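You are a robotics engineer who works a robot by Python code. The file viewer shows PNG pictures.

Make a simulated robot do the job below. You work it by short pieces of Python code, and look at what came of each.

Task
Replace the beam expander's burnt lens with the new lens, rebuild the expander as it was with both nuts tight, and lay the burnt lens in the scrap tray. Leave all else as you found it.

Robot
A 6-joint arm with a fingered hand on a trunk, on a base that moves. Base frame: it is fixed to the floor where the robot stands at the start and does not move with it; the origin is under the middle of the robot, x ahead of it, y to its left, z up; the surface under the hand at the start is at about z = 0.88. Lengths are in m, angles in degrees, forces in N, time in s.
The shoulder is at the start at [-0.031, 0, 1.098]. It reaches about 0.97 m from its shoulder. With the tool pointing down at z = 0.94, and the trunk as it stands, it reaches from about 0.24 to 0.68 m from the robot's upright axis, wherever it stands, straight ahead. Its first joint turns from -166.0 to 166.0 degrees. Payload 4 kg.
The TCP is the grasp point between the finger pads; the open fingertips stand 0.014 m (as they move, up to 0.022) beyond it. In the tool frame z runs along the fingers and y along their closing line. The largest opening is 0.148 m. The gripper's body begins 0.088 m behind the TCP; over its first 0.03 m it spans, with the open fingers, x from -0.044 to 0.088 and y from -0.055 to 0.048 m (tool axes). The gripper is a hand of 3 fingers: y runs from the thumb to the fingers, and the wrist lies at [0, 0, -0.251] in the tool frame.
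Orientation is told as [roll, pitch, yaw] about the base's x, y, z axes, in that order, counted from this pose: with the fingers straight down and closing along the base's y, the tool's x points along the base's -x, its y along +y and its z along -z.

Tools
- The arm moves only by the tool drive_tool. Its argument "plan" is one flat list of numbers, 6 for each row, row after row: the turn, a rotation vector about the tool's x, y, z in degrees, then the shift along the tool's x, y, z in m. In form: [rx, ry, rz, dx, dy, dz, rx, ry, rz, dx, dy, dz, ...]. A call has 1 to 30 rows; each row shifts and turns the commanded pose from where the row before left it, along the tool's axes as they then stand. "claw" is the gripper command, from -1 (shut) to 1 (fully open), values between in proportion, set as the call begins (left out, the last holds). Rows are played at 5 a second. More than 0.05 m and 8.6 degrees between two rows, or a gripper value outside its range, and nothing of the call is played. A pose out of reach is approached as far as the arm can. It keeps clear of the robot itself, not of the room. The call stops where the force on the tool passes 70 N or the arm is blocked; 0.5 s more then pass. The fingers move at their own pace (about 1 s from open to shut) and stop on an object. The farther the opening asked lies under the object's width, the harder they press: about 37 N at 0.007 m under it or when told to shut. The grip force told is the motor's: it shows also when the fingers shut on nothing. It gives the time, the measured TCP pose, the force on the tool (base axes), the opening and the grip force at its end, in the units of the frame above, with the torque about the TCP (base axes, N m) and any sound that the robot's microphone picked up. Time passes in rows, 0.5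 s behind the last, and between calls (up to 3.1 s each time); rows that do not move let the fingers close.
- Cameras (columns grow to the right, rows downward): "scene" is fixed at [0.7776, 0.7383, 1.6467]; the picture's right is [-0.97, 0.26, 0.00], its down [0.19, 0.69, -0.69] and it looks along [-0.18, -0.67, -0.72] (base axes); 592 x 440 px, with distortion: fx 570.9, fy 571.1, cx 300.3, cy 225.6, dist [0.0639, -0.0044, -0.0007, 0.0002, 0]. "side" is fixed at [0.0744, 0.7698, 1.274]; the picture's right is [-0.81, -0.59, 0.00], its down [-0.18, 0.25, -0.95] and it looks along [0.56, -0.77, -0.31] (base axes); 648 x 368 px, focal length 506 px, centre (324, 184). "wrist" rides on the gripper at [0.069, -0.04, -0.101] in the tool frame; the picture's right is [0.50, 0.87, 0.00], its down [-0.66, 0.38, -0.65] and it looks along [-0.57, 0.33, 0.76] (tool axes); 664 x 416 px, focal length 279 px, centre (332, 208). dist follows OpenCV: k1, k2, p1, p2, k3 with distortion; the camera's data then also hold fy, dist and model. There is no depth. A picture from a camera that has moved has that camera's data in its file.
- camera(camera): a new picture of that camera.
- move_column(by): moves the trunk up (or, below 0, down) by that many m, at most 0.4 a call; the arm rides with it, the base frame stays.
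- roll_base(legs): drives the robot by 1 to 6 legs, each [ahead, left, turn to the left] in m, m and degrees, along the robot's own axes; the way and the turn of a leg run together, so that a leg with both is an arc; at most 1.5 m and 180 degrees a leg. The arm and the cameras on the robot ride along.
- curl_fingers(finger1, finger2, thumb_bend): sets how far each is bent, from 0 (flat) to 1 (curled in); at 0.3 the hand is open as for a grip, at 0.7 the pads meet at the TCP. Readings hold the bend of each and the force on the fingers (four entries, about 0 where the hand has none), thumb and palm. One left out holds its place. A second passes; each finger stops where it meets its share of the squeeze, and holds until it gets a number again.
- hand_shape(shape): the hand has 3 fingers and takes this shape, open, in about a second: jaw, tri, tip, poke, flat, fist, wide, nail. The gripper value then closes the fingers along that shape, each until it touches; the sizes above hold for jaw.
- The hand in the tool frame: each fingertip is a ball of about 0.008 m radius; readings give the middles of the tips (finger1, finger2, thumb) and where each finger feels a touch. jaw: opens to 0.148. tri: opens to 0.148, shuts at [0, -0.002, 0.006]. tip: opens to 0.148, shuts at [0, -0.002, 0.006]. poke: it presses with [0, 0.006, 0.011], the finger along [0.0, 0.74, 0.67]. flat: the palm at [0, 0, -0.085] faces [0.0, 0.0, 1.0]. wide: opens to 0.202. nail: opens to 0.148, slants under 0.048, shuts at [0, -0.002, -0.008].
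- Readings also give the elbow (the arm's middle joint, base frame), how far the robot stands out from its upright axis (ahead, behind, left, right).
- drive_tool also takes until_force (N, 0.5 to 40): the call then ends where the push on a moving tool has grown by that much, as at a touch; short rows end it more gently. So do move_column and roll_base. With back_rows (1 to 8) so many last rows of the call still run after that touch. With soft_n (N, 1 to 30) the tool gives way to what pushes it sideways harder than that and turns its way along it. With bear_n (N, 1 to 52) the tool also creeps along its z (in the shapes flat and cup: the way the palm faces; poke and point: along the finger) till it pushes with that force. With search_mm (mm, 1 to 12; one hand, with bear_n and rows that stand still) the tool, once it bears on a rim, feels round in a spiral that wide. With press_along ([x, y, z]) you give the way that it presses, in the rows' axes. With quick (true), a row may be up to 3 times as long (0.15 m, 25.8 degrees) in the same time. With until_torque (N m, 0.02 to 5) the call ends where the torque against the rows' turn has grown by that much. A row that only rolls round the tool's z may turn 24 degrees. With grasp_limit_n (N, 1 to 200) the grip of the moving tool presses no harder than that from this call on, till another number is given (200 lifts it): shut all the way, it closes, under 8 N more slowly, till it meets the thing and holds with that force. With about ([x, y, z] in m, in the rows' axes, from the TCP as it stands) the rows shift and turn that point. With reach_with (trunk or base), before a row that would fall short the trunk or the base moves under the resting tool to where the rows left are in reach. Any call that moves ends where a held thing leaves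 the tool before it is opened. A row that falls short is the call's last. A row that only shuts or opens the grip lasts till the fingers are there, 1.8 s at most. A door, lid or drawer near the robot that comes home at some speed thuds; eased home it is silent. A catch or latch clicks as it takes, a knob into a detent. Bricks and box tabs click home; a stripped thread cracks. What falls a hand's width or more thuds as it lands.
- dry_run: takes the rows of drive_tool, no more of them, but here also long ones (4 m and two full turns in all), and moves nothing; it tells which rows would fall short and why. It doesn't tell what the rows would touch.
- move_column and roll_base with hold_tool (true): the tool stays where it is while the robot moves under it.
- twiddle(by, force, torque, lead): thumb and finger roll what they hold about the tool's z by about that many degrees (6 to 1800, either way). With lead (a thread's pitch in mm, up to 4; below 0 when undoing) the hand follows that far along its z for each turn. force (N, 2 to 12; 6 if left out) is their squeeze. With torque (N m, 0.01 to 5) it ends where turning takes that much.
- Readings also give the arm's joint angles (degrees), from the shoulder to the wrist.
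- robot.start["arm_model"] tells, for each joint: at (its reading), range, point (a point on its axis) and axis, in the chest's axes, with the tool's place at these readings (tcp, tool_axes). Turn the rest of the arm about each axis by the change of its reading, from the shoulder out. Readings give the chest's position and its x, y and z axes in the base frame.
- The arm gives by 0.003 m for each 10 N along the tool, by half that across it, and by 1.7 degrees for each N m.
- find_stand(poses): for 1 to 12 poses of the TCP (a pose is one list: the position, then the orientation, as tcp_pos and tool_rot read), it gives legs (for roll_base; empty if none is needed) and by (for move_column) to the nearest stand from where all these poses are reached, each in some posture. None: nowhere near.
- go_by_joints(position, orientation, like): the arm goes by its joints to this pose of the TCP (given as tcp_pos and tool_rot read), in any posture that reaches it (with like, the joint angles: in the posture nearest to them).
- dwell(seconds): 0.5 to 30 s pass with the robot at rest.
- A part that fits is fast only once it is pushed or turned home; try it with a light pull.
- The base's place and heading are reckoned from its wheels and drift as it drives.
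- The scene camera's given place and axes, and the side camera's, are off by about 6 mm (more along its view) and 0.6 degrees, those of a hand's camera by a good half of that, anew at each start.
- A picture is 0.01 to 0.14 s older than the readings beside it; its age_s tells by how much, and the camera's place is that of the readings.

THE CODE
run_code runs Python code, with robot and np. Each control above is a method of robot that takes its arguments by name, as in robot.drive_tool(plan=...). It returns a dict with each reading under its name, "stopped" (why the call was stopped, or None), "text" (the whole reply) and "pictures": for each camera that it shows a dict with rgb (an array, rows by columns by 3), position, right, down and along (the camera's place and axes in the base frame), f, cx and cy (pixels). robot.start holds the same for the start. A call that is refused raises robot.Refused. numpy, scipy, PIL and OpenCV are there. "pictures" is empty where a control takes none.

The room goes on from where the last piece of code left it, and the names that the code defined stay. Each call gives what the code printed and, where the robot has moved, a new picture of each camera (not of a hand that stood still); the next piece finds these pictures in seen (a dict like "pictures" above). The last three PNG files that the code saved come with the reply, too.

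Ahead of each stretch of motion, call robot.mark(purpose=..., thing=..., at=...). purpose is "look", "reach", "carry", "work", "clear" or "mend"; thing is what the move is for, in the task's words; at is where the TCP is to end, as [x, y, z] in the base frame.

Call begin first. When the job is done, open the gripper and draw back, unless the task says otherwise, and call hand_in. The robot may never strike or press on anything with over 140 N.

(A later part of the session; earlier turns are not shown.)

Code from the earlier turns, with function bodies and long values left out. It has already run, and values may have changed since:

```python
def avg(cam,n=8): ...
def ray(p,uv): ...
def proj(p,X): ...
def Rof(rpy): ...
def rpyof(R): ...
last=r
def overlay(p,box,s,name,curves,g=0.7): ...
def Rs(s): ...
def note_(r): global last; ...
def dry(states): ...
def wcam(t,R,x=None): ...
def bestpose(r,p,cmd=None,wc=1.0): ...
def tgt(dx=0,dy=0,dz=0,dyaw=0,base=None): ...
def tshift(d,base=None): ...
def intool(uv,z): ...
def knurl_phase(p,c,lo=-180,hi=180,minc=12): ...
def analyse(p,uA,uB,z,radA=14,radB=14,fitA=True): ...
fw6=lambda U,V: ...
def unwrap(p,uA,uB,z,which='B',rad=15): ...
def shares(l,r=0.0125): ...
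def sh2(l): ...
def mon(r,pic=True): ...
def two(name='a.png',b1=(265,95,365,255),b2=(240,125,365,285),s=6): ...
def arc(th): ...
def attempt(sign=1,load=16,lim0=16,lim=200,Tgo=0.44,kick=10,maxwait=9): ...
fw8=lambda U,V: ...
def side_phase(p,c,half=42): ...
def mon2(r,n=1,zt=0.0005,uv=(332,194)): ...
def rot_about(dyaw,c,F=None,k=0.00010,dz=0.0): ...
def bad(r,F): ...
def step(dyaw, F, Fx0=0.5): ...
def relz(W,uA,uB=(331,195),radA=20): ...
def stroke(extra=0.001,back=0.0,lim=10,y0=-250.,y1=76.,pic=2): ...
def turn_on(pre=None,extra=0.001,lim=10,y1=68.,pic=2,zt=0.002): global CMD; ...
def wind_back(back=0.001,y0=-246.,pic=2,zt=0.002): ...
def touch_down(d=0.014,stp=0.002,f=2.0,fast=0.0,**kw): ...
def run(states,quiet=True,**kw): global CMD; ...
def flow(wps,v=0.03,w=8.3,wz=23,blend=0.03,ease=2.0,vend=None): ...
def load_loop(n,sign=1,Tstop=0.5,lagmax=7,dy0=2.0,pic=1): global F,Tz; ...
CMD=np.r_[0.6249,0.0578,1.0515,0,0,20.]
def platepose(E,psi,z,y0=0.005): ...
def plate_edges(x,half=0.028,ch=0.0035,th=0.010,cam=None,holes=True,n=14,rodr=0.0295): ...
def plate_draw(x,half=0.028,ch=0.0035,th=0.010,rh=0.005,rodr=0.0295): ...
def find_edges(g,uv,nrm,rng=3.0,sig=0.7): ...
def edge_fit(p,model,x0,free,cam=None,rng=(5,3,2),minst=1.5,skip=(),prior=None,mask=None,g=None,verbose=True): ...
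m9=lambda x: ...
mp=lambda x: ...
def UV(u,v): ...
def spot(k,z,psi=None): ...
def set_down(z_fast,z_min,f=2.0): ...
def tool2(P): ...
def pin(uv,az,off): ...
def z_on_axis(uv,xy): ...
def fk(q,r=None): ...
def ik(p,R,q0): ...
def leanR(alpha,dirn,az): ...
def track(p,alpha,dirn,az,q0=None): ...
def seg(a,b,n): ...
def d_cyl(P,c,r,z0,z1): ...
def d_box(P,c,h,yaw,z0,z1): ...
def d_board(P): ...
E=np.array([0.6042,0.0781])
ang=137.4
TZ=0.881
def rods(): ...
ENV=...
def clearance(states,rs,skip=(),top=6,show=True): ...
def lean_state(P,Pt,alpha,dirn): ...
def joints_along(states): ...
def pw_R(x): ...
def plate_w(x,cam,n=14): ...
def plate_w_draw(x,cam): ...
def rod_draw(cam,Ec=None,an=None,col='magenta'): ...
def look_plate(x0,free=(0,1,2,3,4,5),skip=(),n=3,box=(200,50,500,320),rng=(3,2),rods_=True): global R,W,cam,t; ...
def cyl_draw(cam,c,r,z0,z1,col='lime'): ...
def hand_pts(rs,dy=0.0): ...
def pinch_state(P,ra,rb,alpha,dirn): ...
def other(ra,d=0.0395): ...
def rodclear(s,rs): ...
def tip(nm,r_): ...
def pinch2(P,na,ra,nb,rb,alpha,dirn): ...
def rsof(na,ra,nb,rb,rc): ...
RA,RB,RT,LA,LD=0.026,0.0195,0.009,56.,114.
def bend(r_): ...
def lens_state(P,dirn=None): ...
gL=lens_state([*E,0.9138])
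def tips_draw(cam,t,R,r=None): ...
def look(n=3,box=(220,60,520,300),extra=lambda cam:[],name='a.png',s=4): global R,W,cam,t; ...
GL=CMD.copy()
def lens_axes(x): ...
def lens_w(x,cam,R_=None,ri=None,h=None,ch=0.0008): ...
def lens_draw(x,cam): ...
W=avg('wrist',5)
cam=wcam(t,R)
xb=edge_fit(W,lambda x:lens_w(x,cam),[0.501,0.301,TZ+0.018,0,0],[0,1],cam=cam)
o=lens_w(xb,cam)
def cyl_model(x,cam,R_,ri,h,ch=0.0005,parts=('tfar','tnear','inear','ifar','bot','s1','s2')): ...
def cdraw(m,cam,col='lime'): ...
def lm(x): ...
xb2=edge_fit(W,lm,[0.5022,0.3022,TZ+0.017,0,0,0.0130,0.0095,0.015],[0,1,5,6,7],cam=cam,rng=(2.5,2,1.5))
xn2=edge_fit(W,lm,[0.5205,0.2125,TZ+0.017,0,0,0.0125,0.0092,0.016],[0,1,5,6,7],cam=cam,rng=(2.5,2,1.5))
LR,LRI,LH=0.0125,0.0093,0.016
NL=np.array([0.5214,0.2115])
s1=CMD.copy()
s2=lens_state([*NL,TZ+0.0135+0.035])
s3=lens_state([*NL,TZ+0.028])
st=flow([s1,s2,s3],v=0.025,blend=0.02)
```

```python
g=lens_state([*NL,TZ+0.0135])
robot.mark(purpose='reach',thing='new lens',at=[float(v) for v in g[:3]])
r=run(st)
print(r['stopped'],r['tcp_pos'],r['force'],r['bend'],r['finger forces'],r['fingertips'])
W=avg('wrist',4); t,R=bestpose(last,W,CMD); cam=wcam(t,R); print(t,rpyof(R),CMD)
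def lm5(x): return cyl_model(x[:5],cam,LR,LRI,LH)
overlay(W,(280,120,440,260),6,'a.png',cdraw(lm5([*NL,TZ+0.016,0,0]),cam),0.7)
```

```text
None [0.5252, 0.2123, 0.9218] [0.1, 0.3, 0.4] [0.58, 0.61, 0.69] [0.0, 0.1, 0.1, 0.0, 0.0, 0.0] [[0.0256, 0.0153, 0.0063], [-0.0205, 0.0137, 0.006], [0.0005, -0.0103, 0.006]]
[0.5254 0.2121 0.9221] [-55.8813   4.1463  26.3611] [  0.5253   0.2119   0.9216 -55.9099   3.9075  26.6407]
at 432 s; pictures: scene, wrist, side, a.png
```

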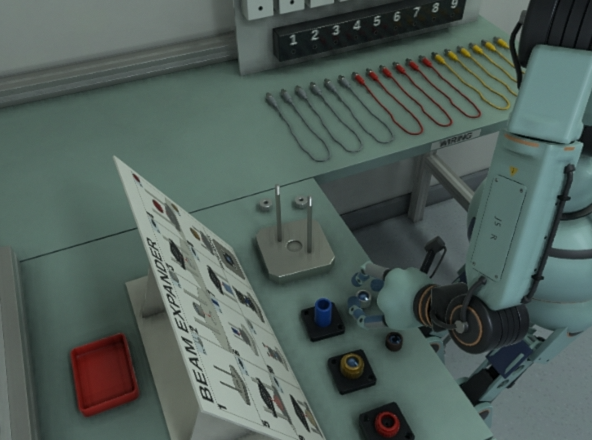

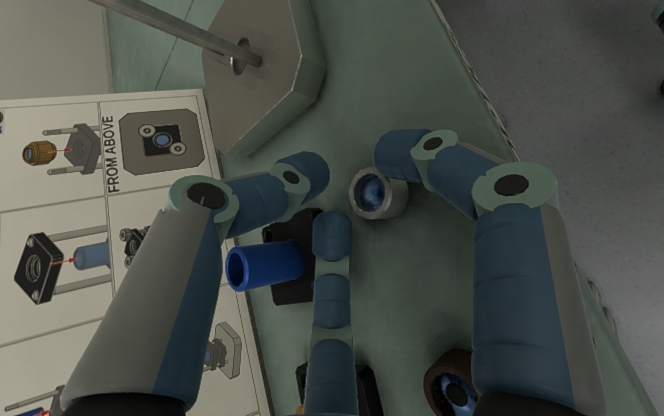

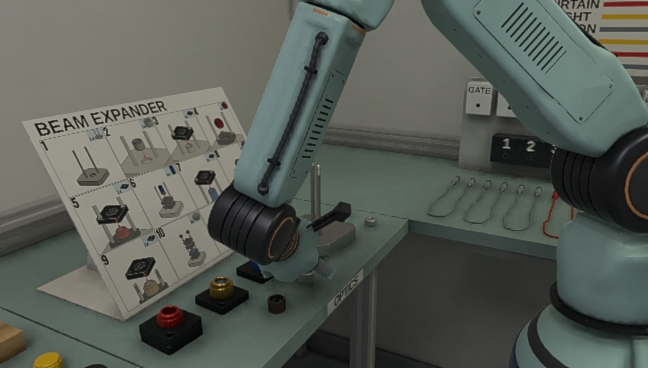

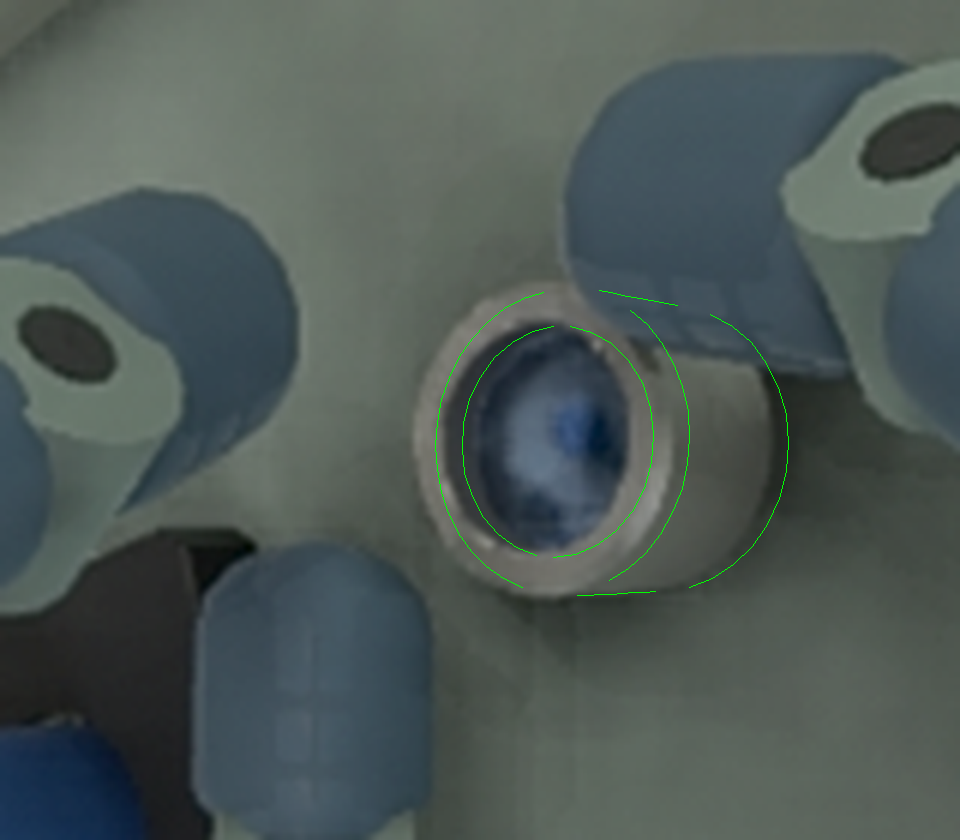

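```python
for z in (0.896,0.897,0.898,0.899):
    xx=edge_fit(W,lambda x:cyl_model(x[:5],cam,x[5],x[6],x[7],parts=('tfar','tnear','inear','ifar','bot','s1')),[0.5235,0.2118,z,0,0,LR,LRI,LH],[0,1,5,6,7],cam=cam,rng=(2.5,2,1.5)); print(np.round(xx,4))
xx=edge_fit(W,lambda x:cyl_model(x[:5],cam,x[5],x[6],x[7],parts=('tfar','tnear','inear','ifar','bot','s1')),[0.5235,0.2118,0.898,0,0,LR,LRI,LH],[0,1,2,7],cam=cam,rng=(2.5,2,1.5)); print(np.round(xx,4))
overlay(W,(330,150,420,240),9,'a.png',cdraw(cyl_model(xx[:5],cam,*xx[5:]),cam),0.7)
# previous view's ray
c0=np.array(wcam(np.array([0.5052,0.3022,0.907]),Rof([-55.914,4.0558,26.4171]))['position']); d0=xn2[:3]-c0
c1=np.array(cam['position']); d1=xx[:3]-c1
A_=np.c_[d0,-d1]; s_=np.linalg.lstsq(A_,c1-c0,rcond=None)[0]; print(c0+s_[0]*d0,c1+s_[1]*d1)
print(c1, d1/np.linalg.norm(d1))
Tp=[t+R@np.array(f) for f in last['fingertips']]; print(np.round(Tp,4))
```

```text
fit n 81 med 0.3 in 0.9 {'tfar': (18, 0.1), 'tnear': (14, 0.4), 'inear': (14, -0.0), 'ifar': (14, 0.1), 'bot': (14, -0.1), 's1': (7, 1.5)}
[0.5239 0.2105 0.896  0.     0.     0.0129 0.0093 0.0163]
fit n 80 med 0.25 in 0.88 {'tfar': (18, 0.0), 'tnear': (14, 0.3), 'inear': (14, -0.1), 'ifar': (14, 0.1), 'bot': (14, -0.0), 's1': (6, 1.4)}
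[0.5232 0.2107 0.897  0.     0.     0.0129 0.0093 0.016 ]
fit n 80 med 0.27 in 0.89 {'tfar': (18, 0.0), 'tnear': (14, 0.3), 'inear': (14, -0.1), 'ifar': (14, 0.1), 'bot': (14, -0.0), 's1': (6, 1.4)}
[0.5226 0.211  0.898  0.     0.     0.0128 0.0092 0.0158]
fit n 81 med 0.28 in 0.9 {'tfar': (18, 0.1), 'tnear': (14, 0.3), 'inear': (14, -0.0), 'ifar': (14, 0.1), 'bot': (14, -0.0), 's1': (7, 1.4)}
[0.5219 0.2112 0.899  0.     0.     0.0126 0.0091 0.016 ]
fit n 80 med 0.33 in 0.72 {'tfar': (18, 0.3), 'tnear': (13, 0.6), 'inear': (14, -0.3), 'ifar': (14, -0.2), 'bot': (14, -0.1), 's1': (7, 1.2)}
[0.5224 0.2111 0.8984 0.     0.     0.0125 0.0093 0.0164]
[0.5242 0.21   0.8944] [0.5248 0.2102 0.8948]
[0.4482 0.2381 1.0095] [ 0.5444 -0.198  -0.8151]
[[0.4999 0.2032 0.9078]
 [0.5415 0.2231 0.9059]
 [0.53   0.2024 0.9273]]
at 432 s; pictures: a.png
```

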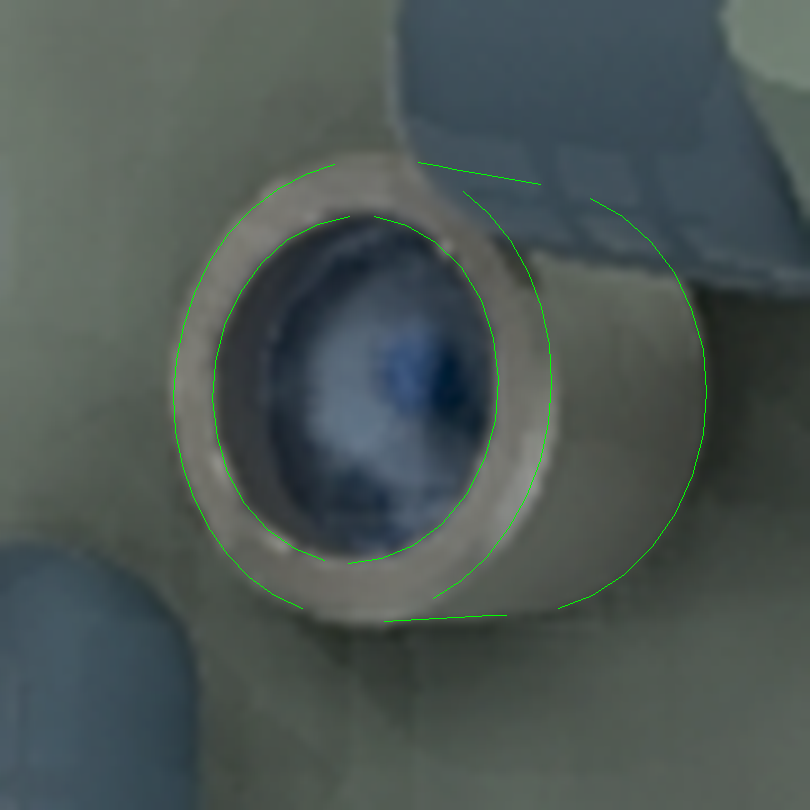

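```python
LR=0.0129
NL=np.array([0.5237,0.2106])
g=lens_state([*NL,0.8935])
s1=g.copy(); s1[2]+=0.008
r=run(flow([s1,g],v=0.006,blend=0.004),until_force=4)
print(r['stopped'],r['tcp_pos'],r['force'],r['bend'],r['finger forces'],r['fingertips'])
W=avg('wrist',4); t,R=bestpose(last,W,CMD); cam=wcam(t,R); print(t,rpyof(R),CMD)
xx=edge_fit(W,lambda x:cyl_model(x[:5],cam,x[5],x[6],x[7],parts=('tfar','tnear','inear','ifar','bot','s1')),[*NL,0.896,0,0,LR,LRI,LH],[0,1,5,6,7],cam=cam,rng=(3,2,1.5)); print(np.round(xx,4))
overlay(W,(300,130,420,250),7,'a.png',cdraw(cyl_model(xx[:5],cam,*xx[5:]),cam),0.7)
Tp=[t+R@np.array(f) for f in last['fingertips']]; print(np.round(Tp,4))
```

```text
None [0.5268, 0.2117, 0.9059] [0.0, 0.3, 0.2] [0.58, 0.61, 0.69] [0.0, 0.1, 0.0, 0.0, 0.0, 0.0] [[0.0256, 0.0153, 0.0063], [-0.0205, 0.0137, 0.006], [0.0005, -0.0103, 0.006]]
[0.5275 0.2118 0.9064] [-55.9138   4.0955  26.4383] [  0.5276   0.211    0.9061 -55.9099   3.9075  26.6407]
fit n 79 med 0.19 in 0.96 {'tfar': (18, 0.1), 'tnear': (13, 0.2), 'inear': (14, -0.1), 'ifar': (14, 0.0), 'bot': (12, -0.3), 's1': (8, 0.4)}
[0.524  0.2102 0.896  0.     0.     0.0131 0.0094 0.0159]
[[0.5021 0.2029 0.8921]
 [0.5437 0.2228 0.8903]
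 [0.5322 0.2021 0.9116]]
at 433 s; pictures: scene, wrist, side, a.png
```

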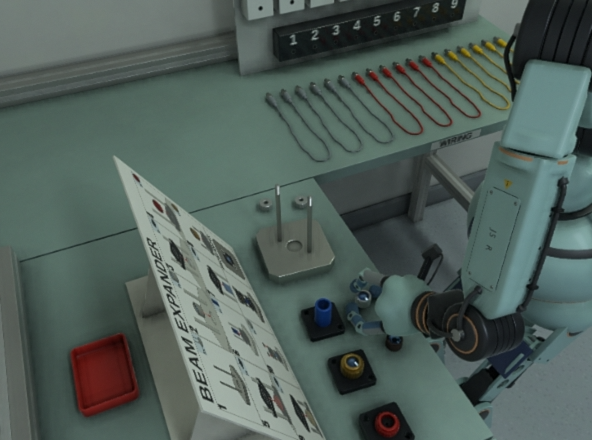

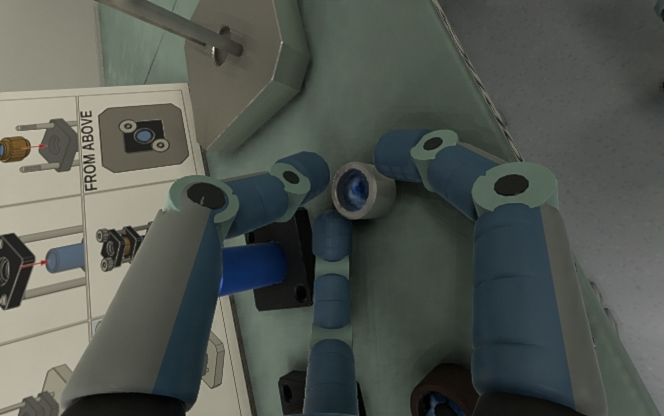

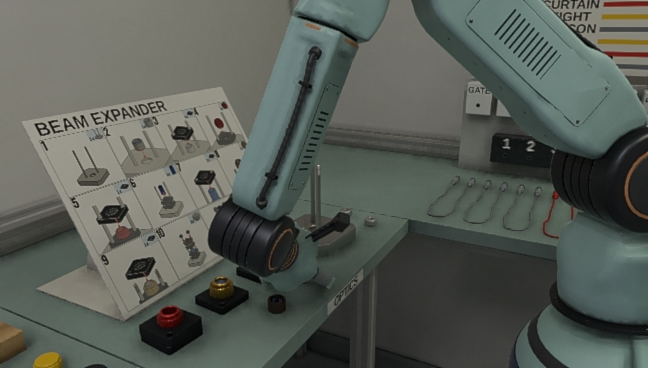

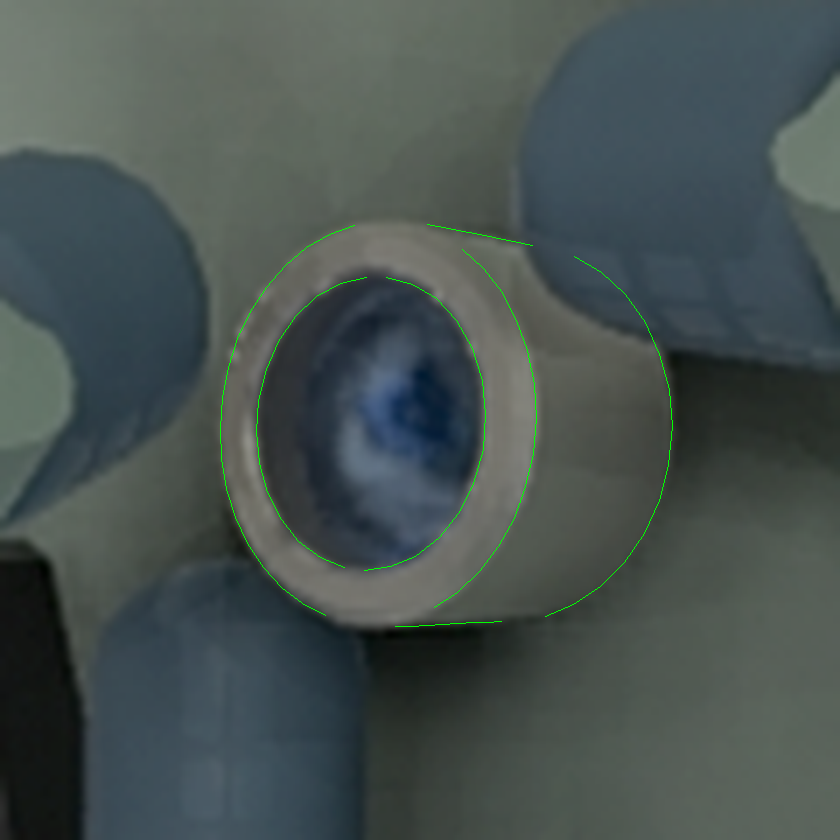

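```python
r=run([tgt(dx=0.0006,dy=-0.0013)])
r=robot.curl_fingers(finger1=bend(0.0253),finger2=bend(0.0182)); note_(r)
print(r['stopped'],r['tcp_pos'],r['force'],r['bend'],r['finger forces'],r['fingertips'],r['touch'])
W=avg('wrist',4); t,R=bestpose(last,W,CMD); cam=wcam(t,R); print(t,rpyof(R),CMD)
PARTS=('tfar','tnear','inear','ifar','bot','s1')
xx=edge_fit(W,lambda x:cyl_model(x[:5],cam,0.0131,0.0094,0.016,parts=PARTS),[*NL,0.896,0,0],[0,1,2,3,4],cam=cam,rng=(3,2,1.5)); print(np.round(xx,4))
overlay(W,(300,130,420,250),7,'a.png',cdraw(cyl_model(xx[:5],cam,0.0131,0.0094,0.016),cam),0.7)
Tp=[t+R@np.array(f) for f in last['fingertips']]; print(np.round(Tp,4))
```

```text
Traceback (most recent call last):
  File "code163", line 3, in <module>
    print(r['stopped'],r['tcp_pos'],r['force'],r['bend'],r['finger forces'],r['fingertips'],r['touch'])
                                                                                            ~^^^^^^^^^
KeyError: 'touch'
at 435 s; pictures: scene, wrist, side
```

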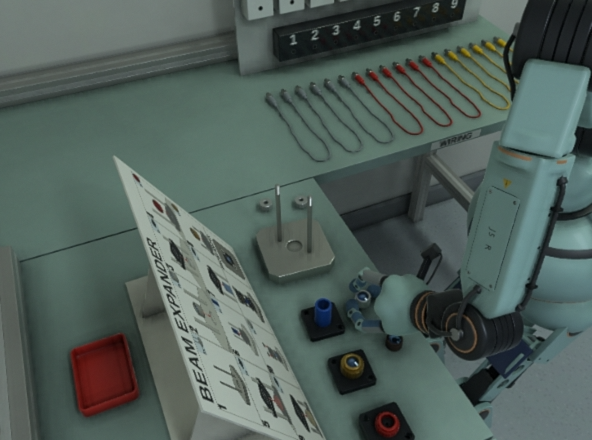

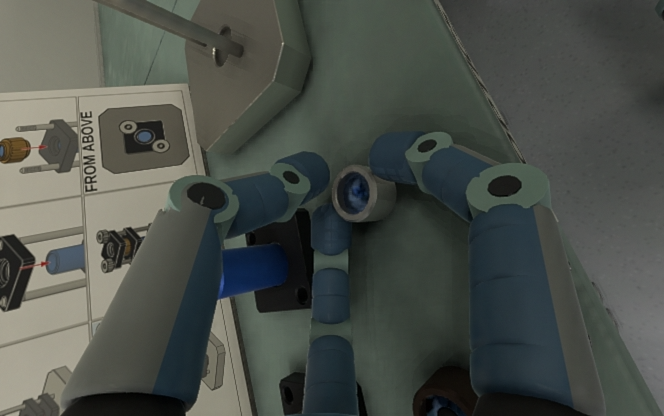

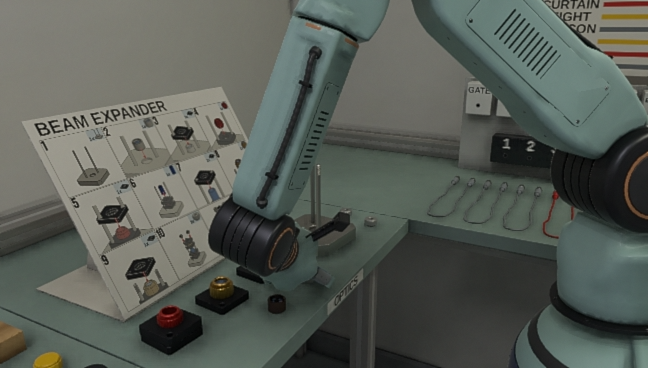

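```python
print(r['stopped'],r['tcp_pos'],r['force'],r['bend'],r['finger forces'],r['fingertips'],r.get('touch'))
W=avg('wrist',4); t,R=bestpose(last,W,CMD); cam=wcam(t,R); print(t,rpyof(R),CMD)
PARTS=('tfar','tnear','inear','ifar','bot','s1')
xx=edge_fit(W,lambda x:cyl_model(x[:5],cam,0.0131,0.0094,0.016,parts=PARTS),[*NL,0.896,0,0],[0,1,2,3,4],cam=cam,rng=(3,2,1.5)); print(np.round(xx,4))
overlay(W,(300,130,420,250),7,'a.png',cdraw(cyl_model(xx[:5],cam,0.0131,0.0094,0.016),cam),0.7)
Tp=[t+R@np.array(f) for f in last['fingertips']]; print(np.round(Tp,4))
print([np.hypot(*(p[:2]-xx[:2])) for p in Tp])
```

```text
None [0.5282, 0.2107, 0.9054] [0.6, 0.4, 0.1] [0.6, 0.63, 0.69] [0.1, 0.1, 0.0, 0.0, 0.0, 0.0] [[0.0239, 0.0134, 0.0053], [-0.0166, 0.0098, 0.0058], [0.0005, -0.0103, 0.006]] None
[0.5282 0.2107 0.9066] [-55.8945   4.1269  26.4217] [  0.5282   0.2097   0.9061 -55.9099   3.9075  26.6407]
fit n 79 med 0.2 in 0.95 {'tfar': (18, -0.0), 'tnear': (12, 0.1), 'inear': (14, -0.1), 'ifar': (14, 0.1), 'bot': (14, -0.0), 's1': (7, 0.2)}
[ 0.5253  0.2103  0.8955 -0.5441 -0.1589]
[[0.5045 0.2025 0.8943]
 [0.542  0.2184 0.8941]
 [0.5329 0.2011 0.9118]]
[np.float64(0.02219794284322934), np.float64(0.018504260122745517), np.float64(0.011939424295252979)]
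at 435 s; pictures: a.png
```

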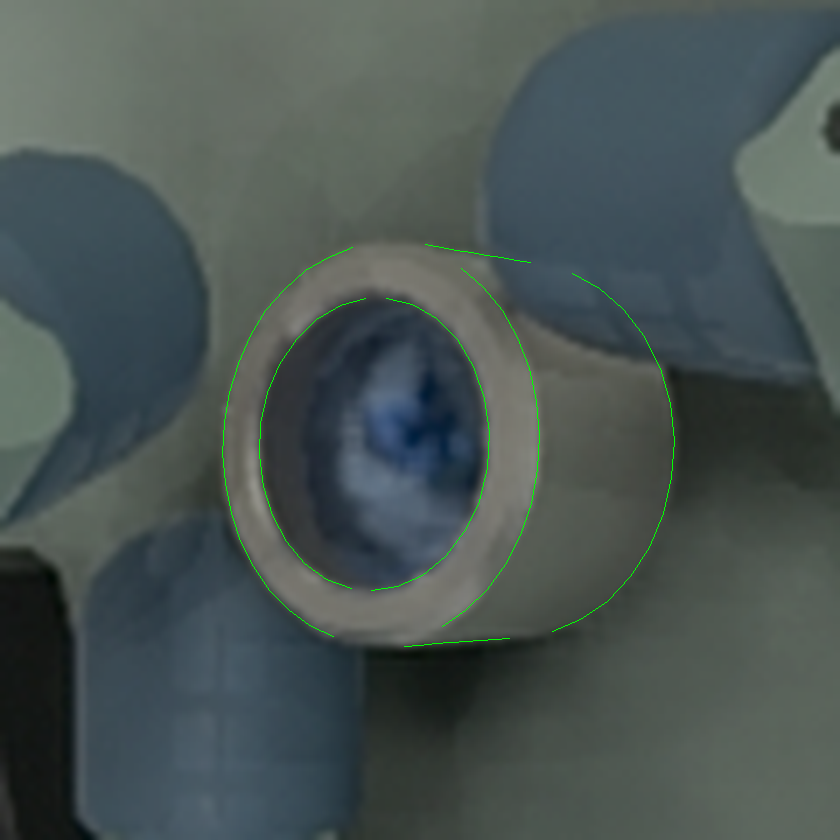

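```python
r=robot.dwell(seconds=0.5); note_(r)
print(r['stopped'],r['tcp_pos'],r['force'],r['bend'],r['finger forces'],r['fingertips'],r.get('touch'))
def lensfit(x0,free=(0,1,2,3,4),n=4,box=(300,130,420,250),parts=PARTS,rng=(3,2,1.5),extra=None):
    global W,t,R,cam
    W=avg('wrist',n); t,R=bestpose(last,W,CMD); cam=wcam(t,R)
    xx=edge_fit(W,lambda x:cyl_model(x[:5],cam,0.0131,0.0094,0.016,parts=parts),list(x0),list(free),cam=cam,rng=rng)
    overlay(W,box,7,'a.png',cdraw(cyl_model(xx[:5],cam,0.0131,0.0094,0.016),cam)+(extra(cam) if extra else []),0.7)
    n_=lens_axes(xx)[:,2]
    print('lens',np.round(xx,4),'in tool',np.round(R.T@(xx[:3]-t),4),np.round(R.T@n_,4))
    return xx
xx=lensfit([*NL,0.896,0,0])
Tp=[t+R@np.array(f) for f in last['fingertips']]; print(np.round(Tp,4))
```

```text
None [0.5282, 0.2107, 0.9054] [0.4, 0.1, -0.3] [0.6, 0.64, 0.69] [0.2, 0.1, 0.0, 0.1, 0.1, 0.1] [[0.0239, 0.0134, 0.0053], [-0.0166, 0.0098, 0.0058], [0.0005, -0.0103, 0.006]] None
fit n 80 med 0.2 in 0.95 {'tfar': (18, -0.0), 'tnear': (13, 0.1), 'inear': (14, -0.2), 'ifar': (14, 0.0), 'bot': (13, -0.0), 's1': (8, 0.2)}
lens [ 0.5251  0.2103  0.8957 -0.7461 -0.0122] in tool [0.0021 0.0097 0.0054] [ 0.0664 -0.8195 -0.5692]
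[[0.5045 0.2025 0.8943]
 [0.542  0.2184 0.8941]
 [0.5329 0.2011 0.9118]]
at 435 s; pictures: scene, wrist, side, a.png
```

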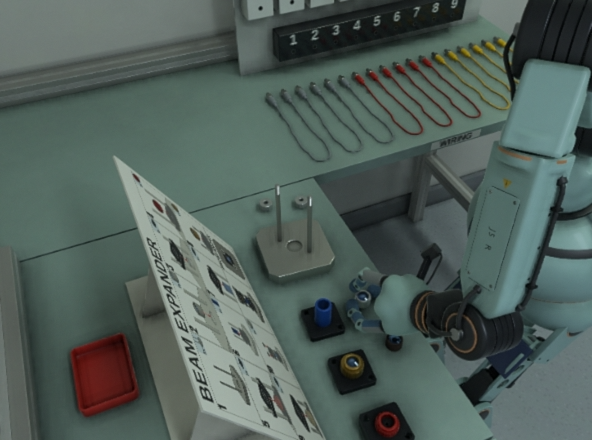

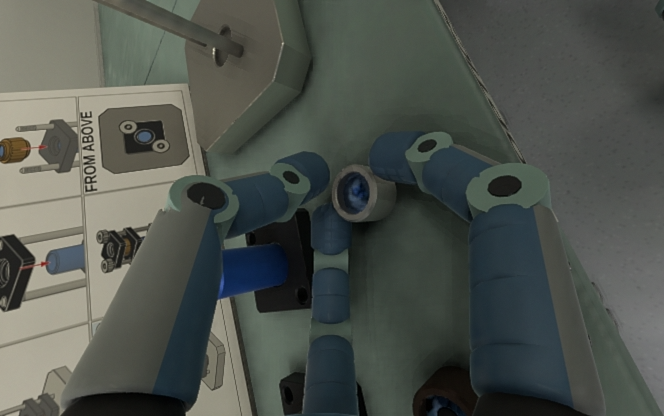

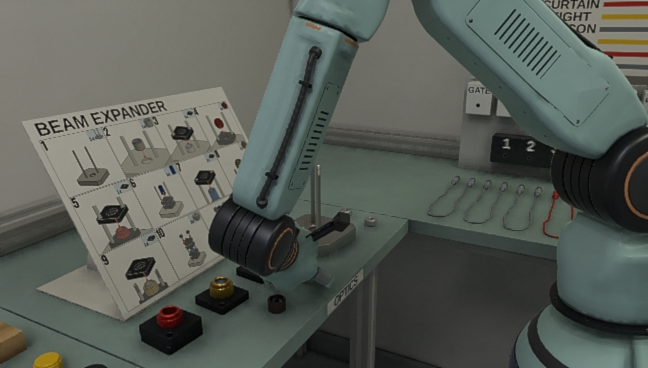

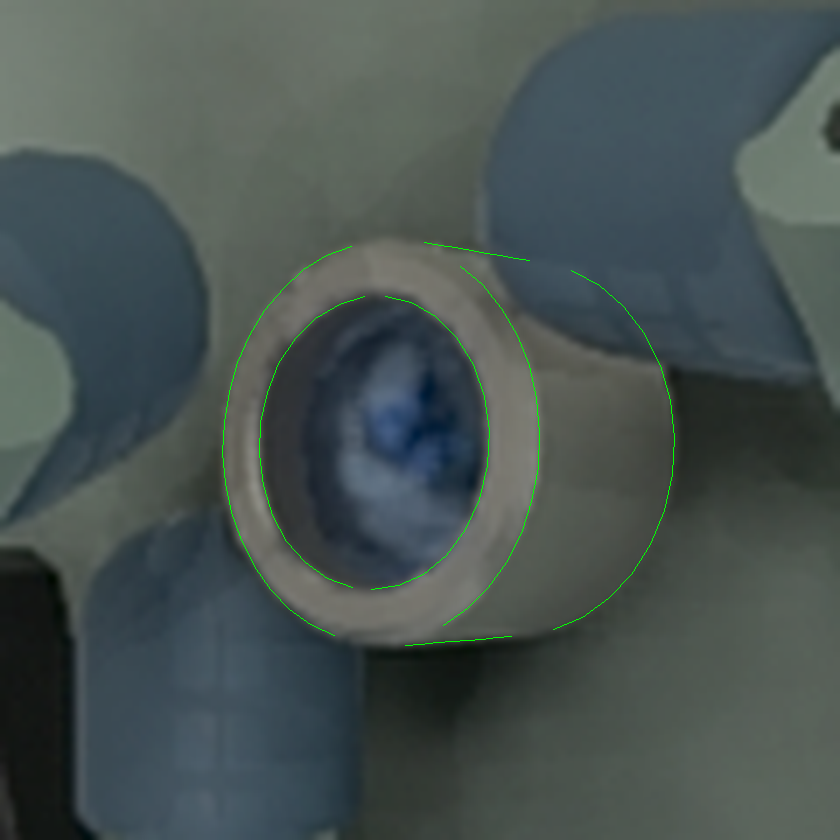

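```python
r=run([tgt(dx=0.0005,dy=0.0001,dz=-0.0011)])
r=robot.curl_fingers(finger1=bend(0.0233),finger2=bend(0.0168)); note_(r)
print(r['stopped'],r['tcp_pos'],r['force'],r['bend'],r['finger forces'],r['fingertips'],r.get('touch'))
xx=lensfit([*NL,0.896,0,0])
Tp=[t+R@np.array(f) for f in last['fingertips']]; print(np.round(Tp,4))
```

```text
None [0.5289, 0.2121, 0.9045] [-0.1, 0.3, 0.3] [0.6, 0.64, 0.69] [2.1, 2.3, 0.0, 0.0, 0.0, 0.0] [[0.0222, 0.0136, 0.0071], [-0.0164, 0.0098, 0.0057], [0.0005, -0.0103, 0.006]] [[0.0161, 0.0121, 0.0066], [-0.0097, 0.0096, 0.0069], None]
fit n 66 med 0.38 in 0.73 {'tfar': (18, -0.1), 'tnear': (7, -0.4), 'inear': (12, 0.1), 'ifar': (9, 0.9), 'bot': (12, -0.1), 's1': (8, 0.0)}
lens [ 0.5252  0.2107  0.8943  0.0454 -0.9078] in tool [0.0024 0.0099 0.0053] [ 0.0862 -0.8207 -0.5648]
[[0.507  0.2023 0.8917]
 [0.5421 0.2186 0.8928]
 [0.5332 0.2013 0.9104]]
at 437 s; pictures: scene, wrist, side, a.png
```

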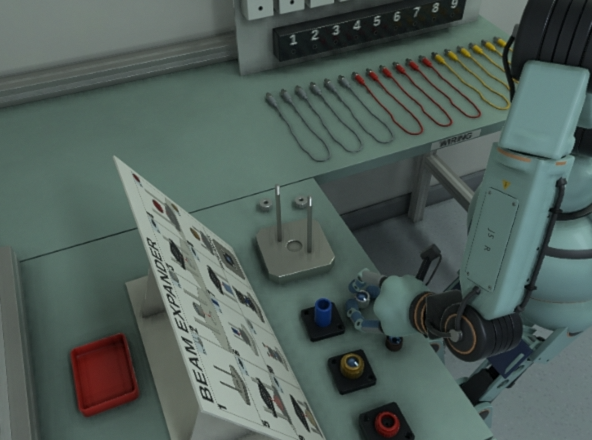

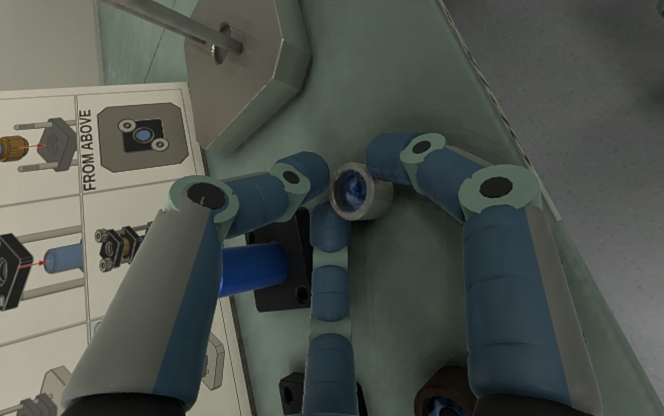

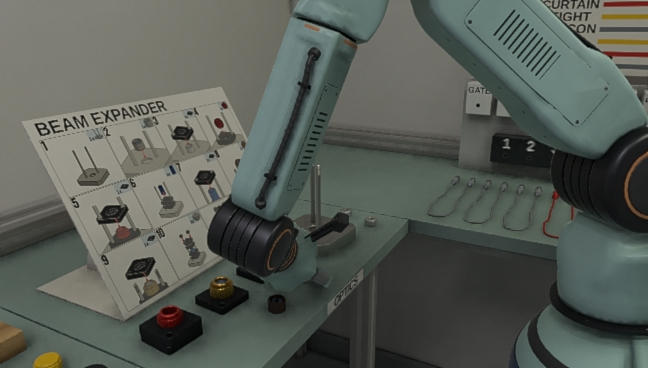

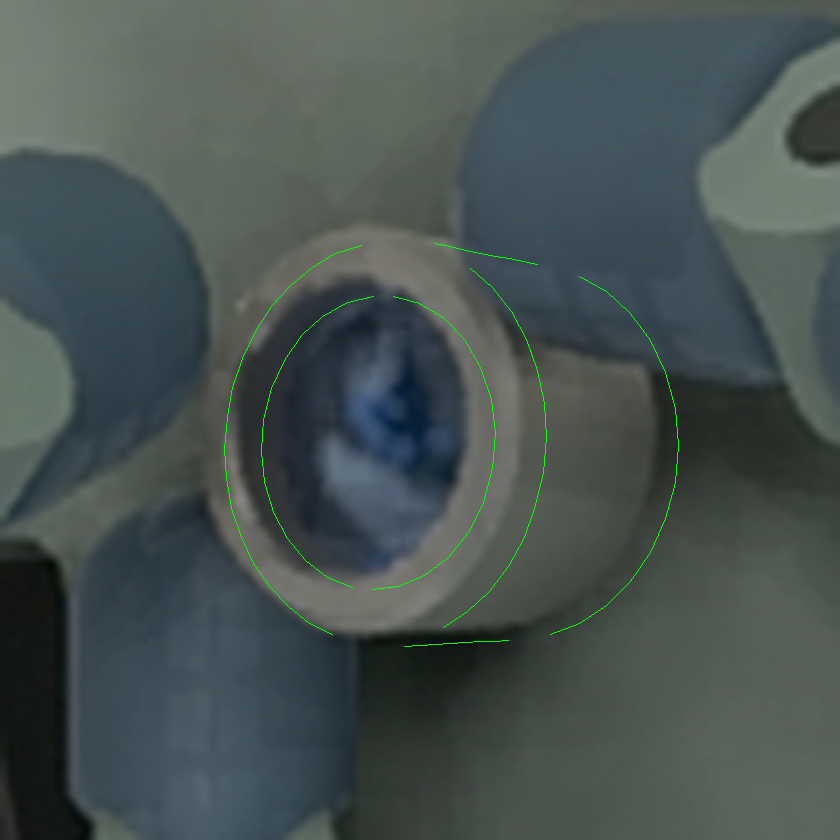

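```python
def lens_from_uv(uv,dist=0.1335):
    o,d=ray(cam,uv) if isinstance(ray(cam,uv),tuple) else (np.array(cam['position']),ray(cam,uv))
    return o+d/np.linalg.norm(d)*dist
print(np.linalg.norm(xx[:3]-np.array(cam['position'])))
p0=lens_from_uv((351.8,191.2),np.linalg.norm(xx[:3]-np.array(cam['position']))-0.001)
xx=lensfit([*p0,0,0])
LT=R.T@(xx[:3]-t); LN=R.T@lens_axes(xx)[:,2]
print(E,ang,rods(), GL,gL, lens_state([*E,0.9135]))
print(ENV['base'])
```

```text
0.1257682266601155
fit n 78 med 0.22 in 0.9 {'tfar': (18, -0.1), 'tnear': (14, 0.1), 'inear': (14, -0.2), 'ifar': (14, 0.1), 'bot': (12, 0.0), 's1': (6, 0.4)}
lens [ 0.5261  0.2095  0.8954 -0.1142 -1.168 ] in tool [0.0022 0.0082 0.0059] [ 0.089  -0.818  -0.5684]
[0.6042 0.0781] 137.4 (array([0.6255, 0.0585]), array([0.5829, 0.0977])) [  0.609    0.0782   0.9259 -55.9099   3.9075  26.6407] [  0.6081   0.0785   0.9264 -55.9099   3.9075  26.6407] [  0.6081   0.0785   0.9261 -55.9099   3.9075  26.6407]
<function <lambda> at 0x7fa138dcdc60>
at 437 s; pictures: a.png
```

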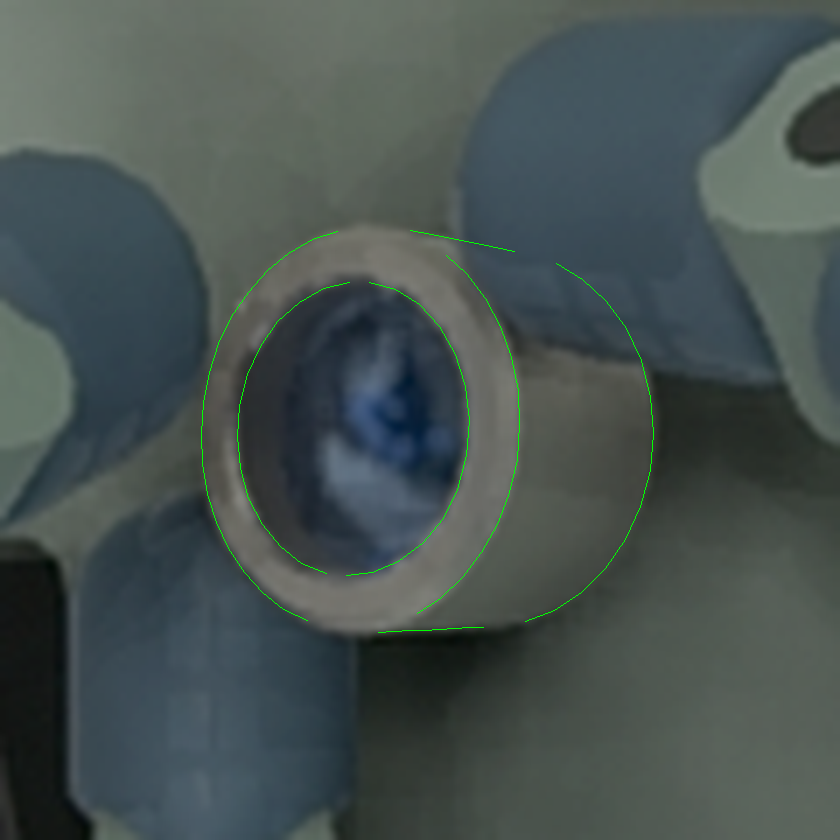

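```python
Rc=Rs(CMD)
gN=CMD.copy(); gN[:3]=np.r_[E,0.9165]-R@LT
print(gN,GL, t-CMD[:3])
up=CMD.copy(); up[2]=1.070
ov=gN.copy(); ov[:2]=(GL[:2]+gN[:2])/2; ov[2]=1.070
dn=ov.copy(); dn[2]=1.058
st=flow([up,ov,dn],v=0.03,blend=0.025)
rsN=[0.0257,0.019,0.009]
print(len(st))
dense=[]
prev=CMD.copy()
for s in list(st):
    for a in np.linspace(0,1,6)[1:]: dense.append(prev+(s-prev)*a)
    prev=s
clearance(dense,rsN,skip=('newlens',))
dsc=[np.r_[ov[:2],z,ov[3:]] for z in np.arange(1.058,0.925,-0.004)]
clearance(dsc,rsN,skip=('newlens',))
print(np.round(np.array(st)[:,:3],3))
print(dry(st))
```

```text
[  0.6067   0.0796   0.9264 -55.9099   3.9075  26.6407] [  0.609    0.0782   0.9259 -55.9099   3.9075  26.6407] [-0.0002  0.0012  0.0003]
12
[('f1-table', np.float64(5.5), 0), ('f2-table', np.float64(5.6), 0), ('palm-burnt', np.float64(13.9), 0), ('f1-rodB', np.float64(14.1), 59), ('f2-rodA', np.float64(18.7), 59), ('f2-p2', np.float64(18.8), 0)]
[('f1-base', np.float64(1.5), 33), ('f2-base', np.float64(1.7), 33), ('f1-rodB', np.float64(4.7), 5), ('th-rodB', np.float64(5.0), 23), ('th-rodA', np.float64(5.4), 8), ('palm-rodB', np.float64(11.5), 29)]
[[0.529 0.21  0.915]
 [0.529 0.21  0.94 ]
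 [0.529 0.21  0.969]
 [0.529 0.21  0.999]
 [0.529 0.21  1.028]
 [0.53  0.208 1.058]
 [0.544 0.185 1.07 ]
 [0.559 0.16  1.07 ]
 [0.574 0.134 1.07 ]
 [0.59  0.109 1.07 ]
 [0.604 0.085 1.069]
 [0.608 0.079 1.058]]
every row is in reach
fingertips at the last pose, as now bent (base frame): [[0.586, 0.071, 1.046], [0.621, 0.087, 1.047], [0.612, 0.071, 1.064]]
None
at 437 s; pictures: scene, wrist, side
```

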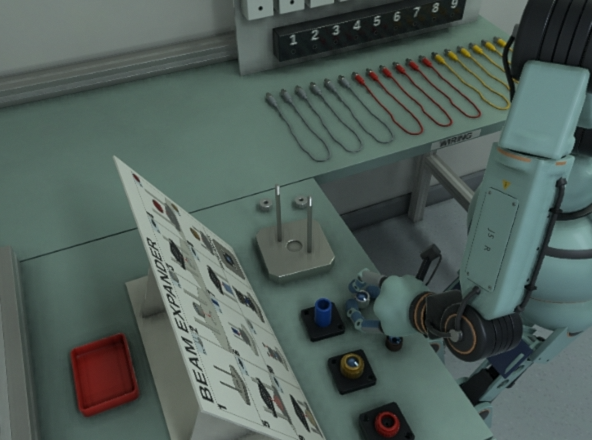

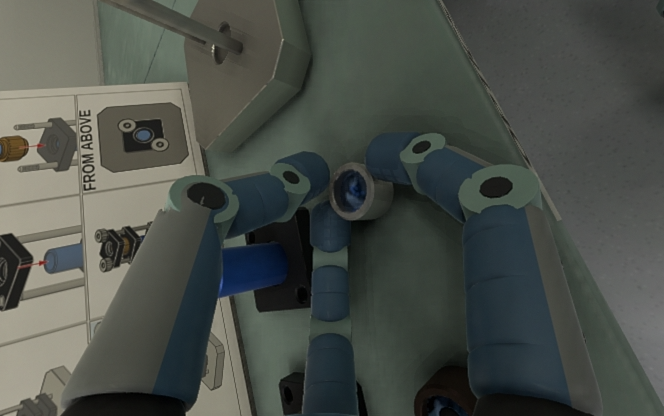

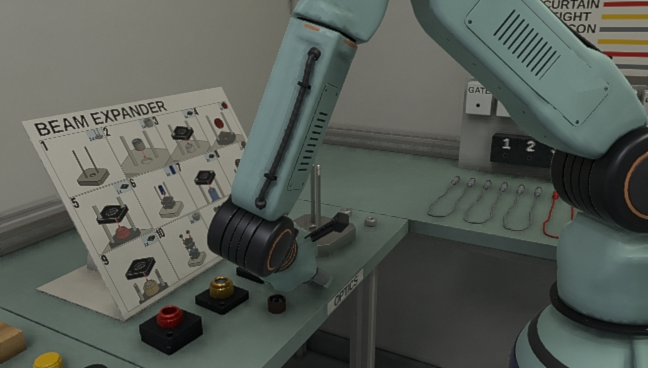

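```python
u1=CMD.copy(); u1[2]+=0.05
u2=CMD.copy(); u2[:3]=[0.555,0.165,1.074]
ov[2]=1.074
st=flow([u1,u2,ov,dn],v=0.03,blend=0.025)
robot.mark(purpose='carry',thing='new lens',at=[float(v) for v in gN[:3]])
r=run(st)
print(r['stopped'],r['tcp_pos'],r['force'],r['bend'],r['finger forces'],r['fingertips'],r.get('touch'))
t,R=np.array(r['tcp_pos']),Rof(r['tool_rot'])
W=avg('wrist',1); t,R=bestpose(last,W,CMD)
xx=lensfit([*(t+R@LT),0,0],box=(280,100,520,300),extra=lambda cam:rod_draw(cam))
print(t-CMD[:3])
```

```text
None [0.6082, 0.0812, 1.0594] [-0.5, 0.1, -0.3] [0.6, 0.64, 0.69] [2.0, 2.1, 0.0, 0.0, 0.0, 0.0] [[0.0222, 0.0136, 0.0071], [-0.0164, 0.0098, 0.0057], [0.0005, -0.0103, 0.006]] [[0.0158, 0.0121, 0.0061], [-0.01, 0.009, 0.0053], None]
fit n 78 med 0.26 in 0.9 {'tfar': (18, -0.3), 'tnear': (14, 0.1), 'inear': (14, -0.1), 'ifar': (14, 0.2), 'bot': (10, 0.1), 's1': (8, 0.4)}
lens [ 0.6052  0.0789  1.0494  0.2106 -1.7018] in tool [0.002  0.0085 0.0058] [ 0.0998 -0.818  -0.5666]
[-0.0001  0.0013  0.0015]
at 440 s; pictures: scene, wrist, side, a.png
```

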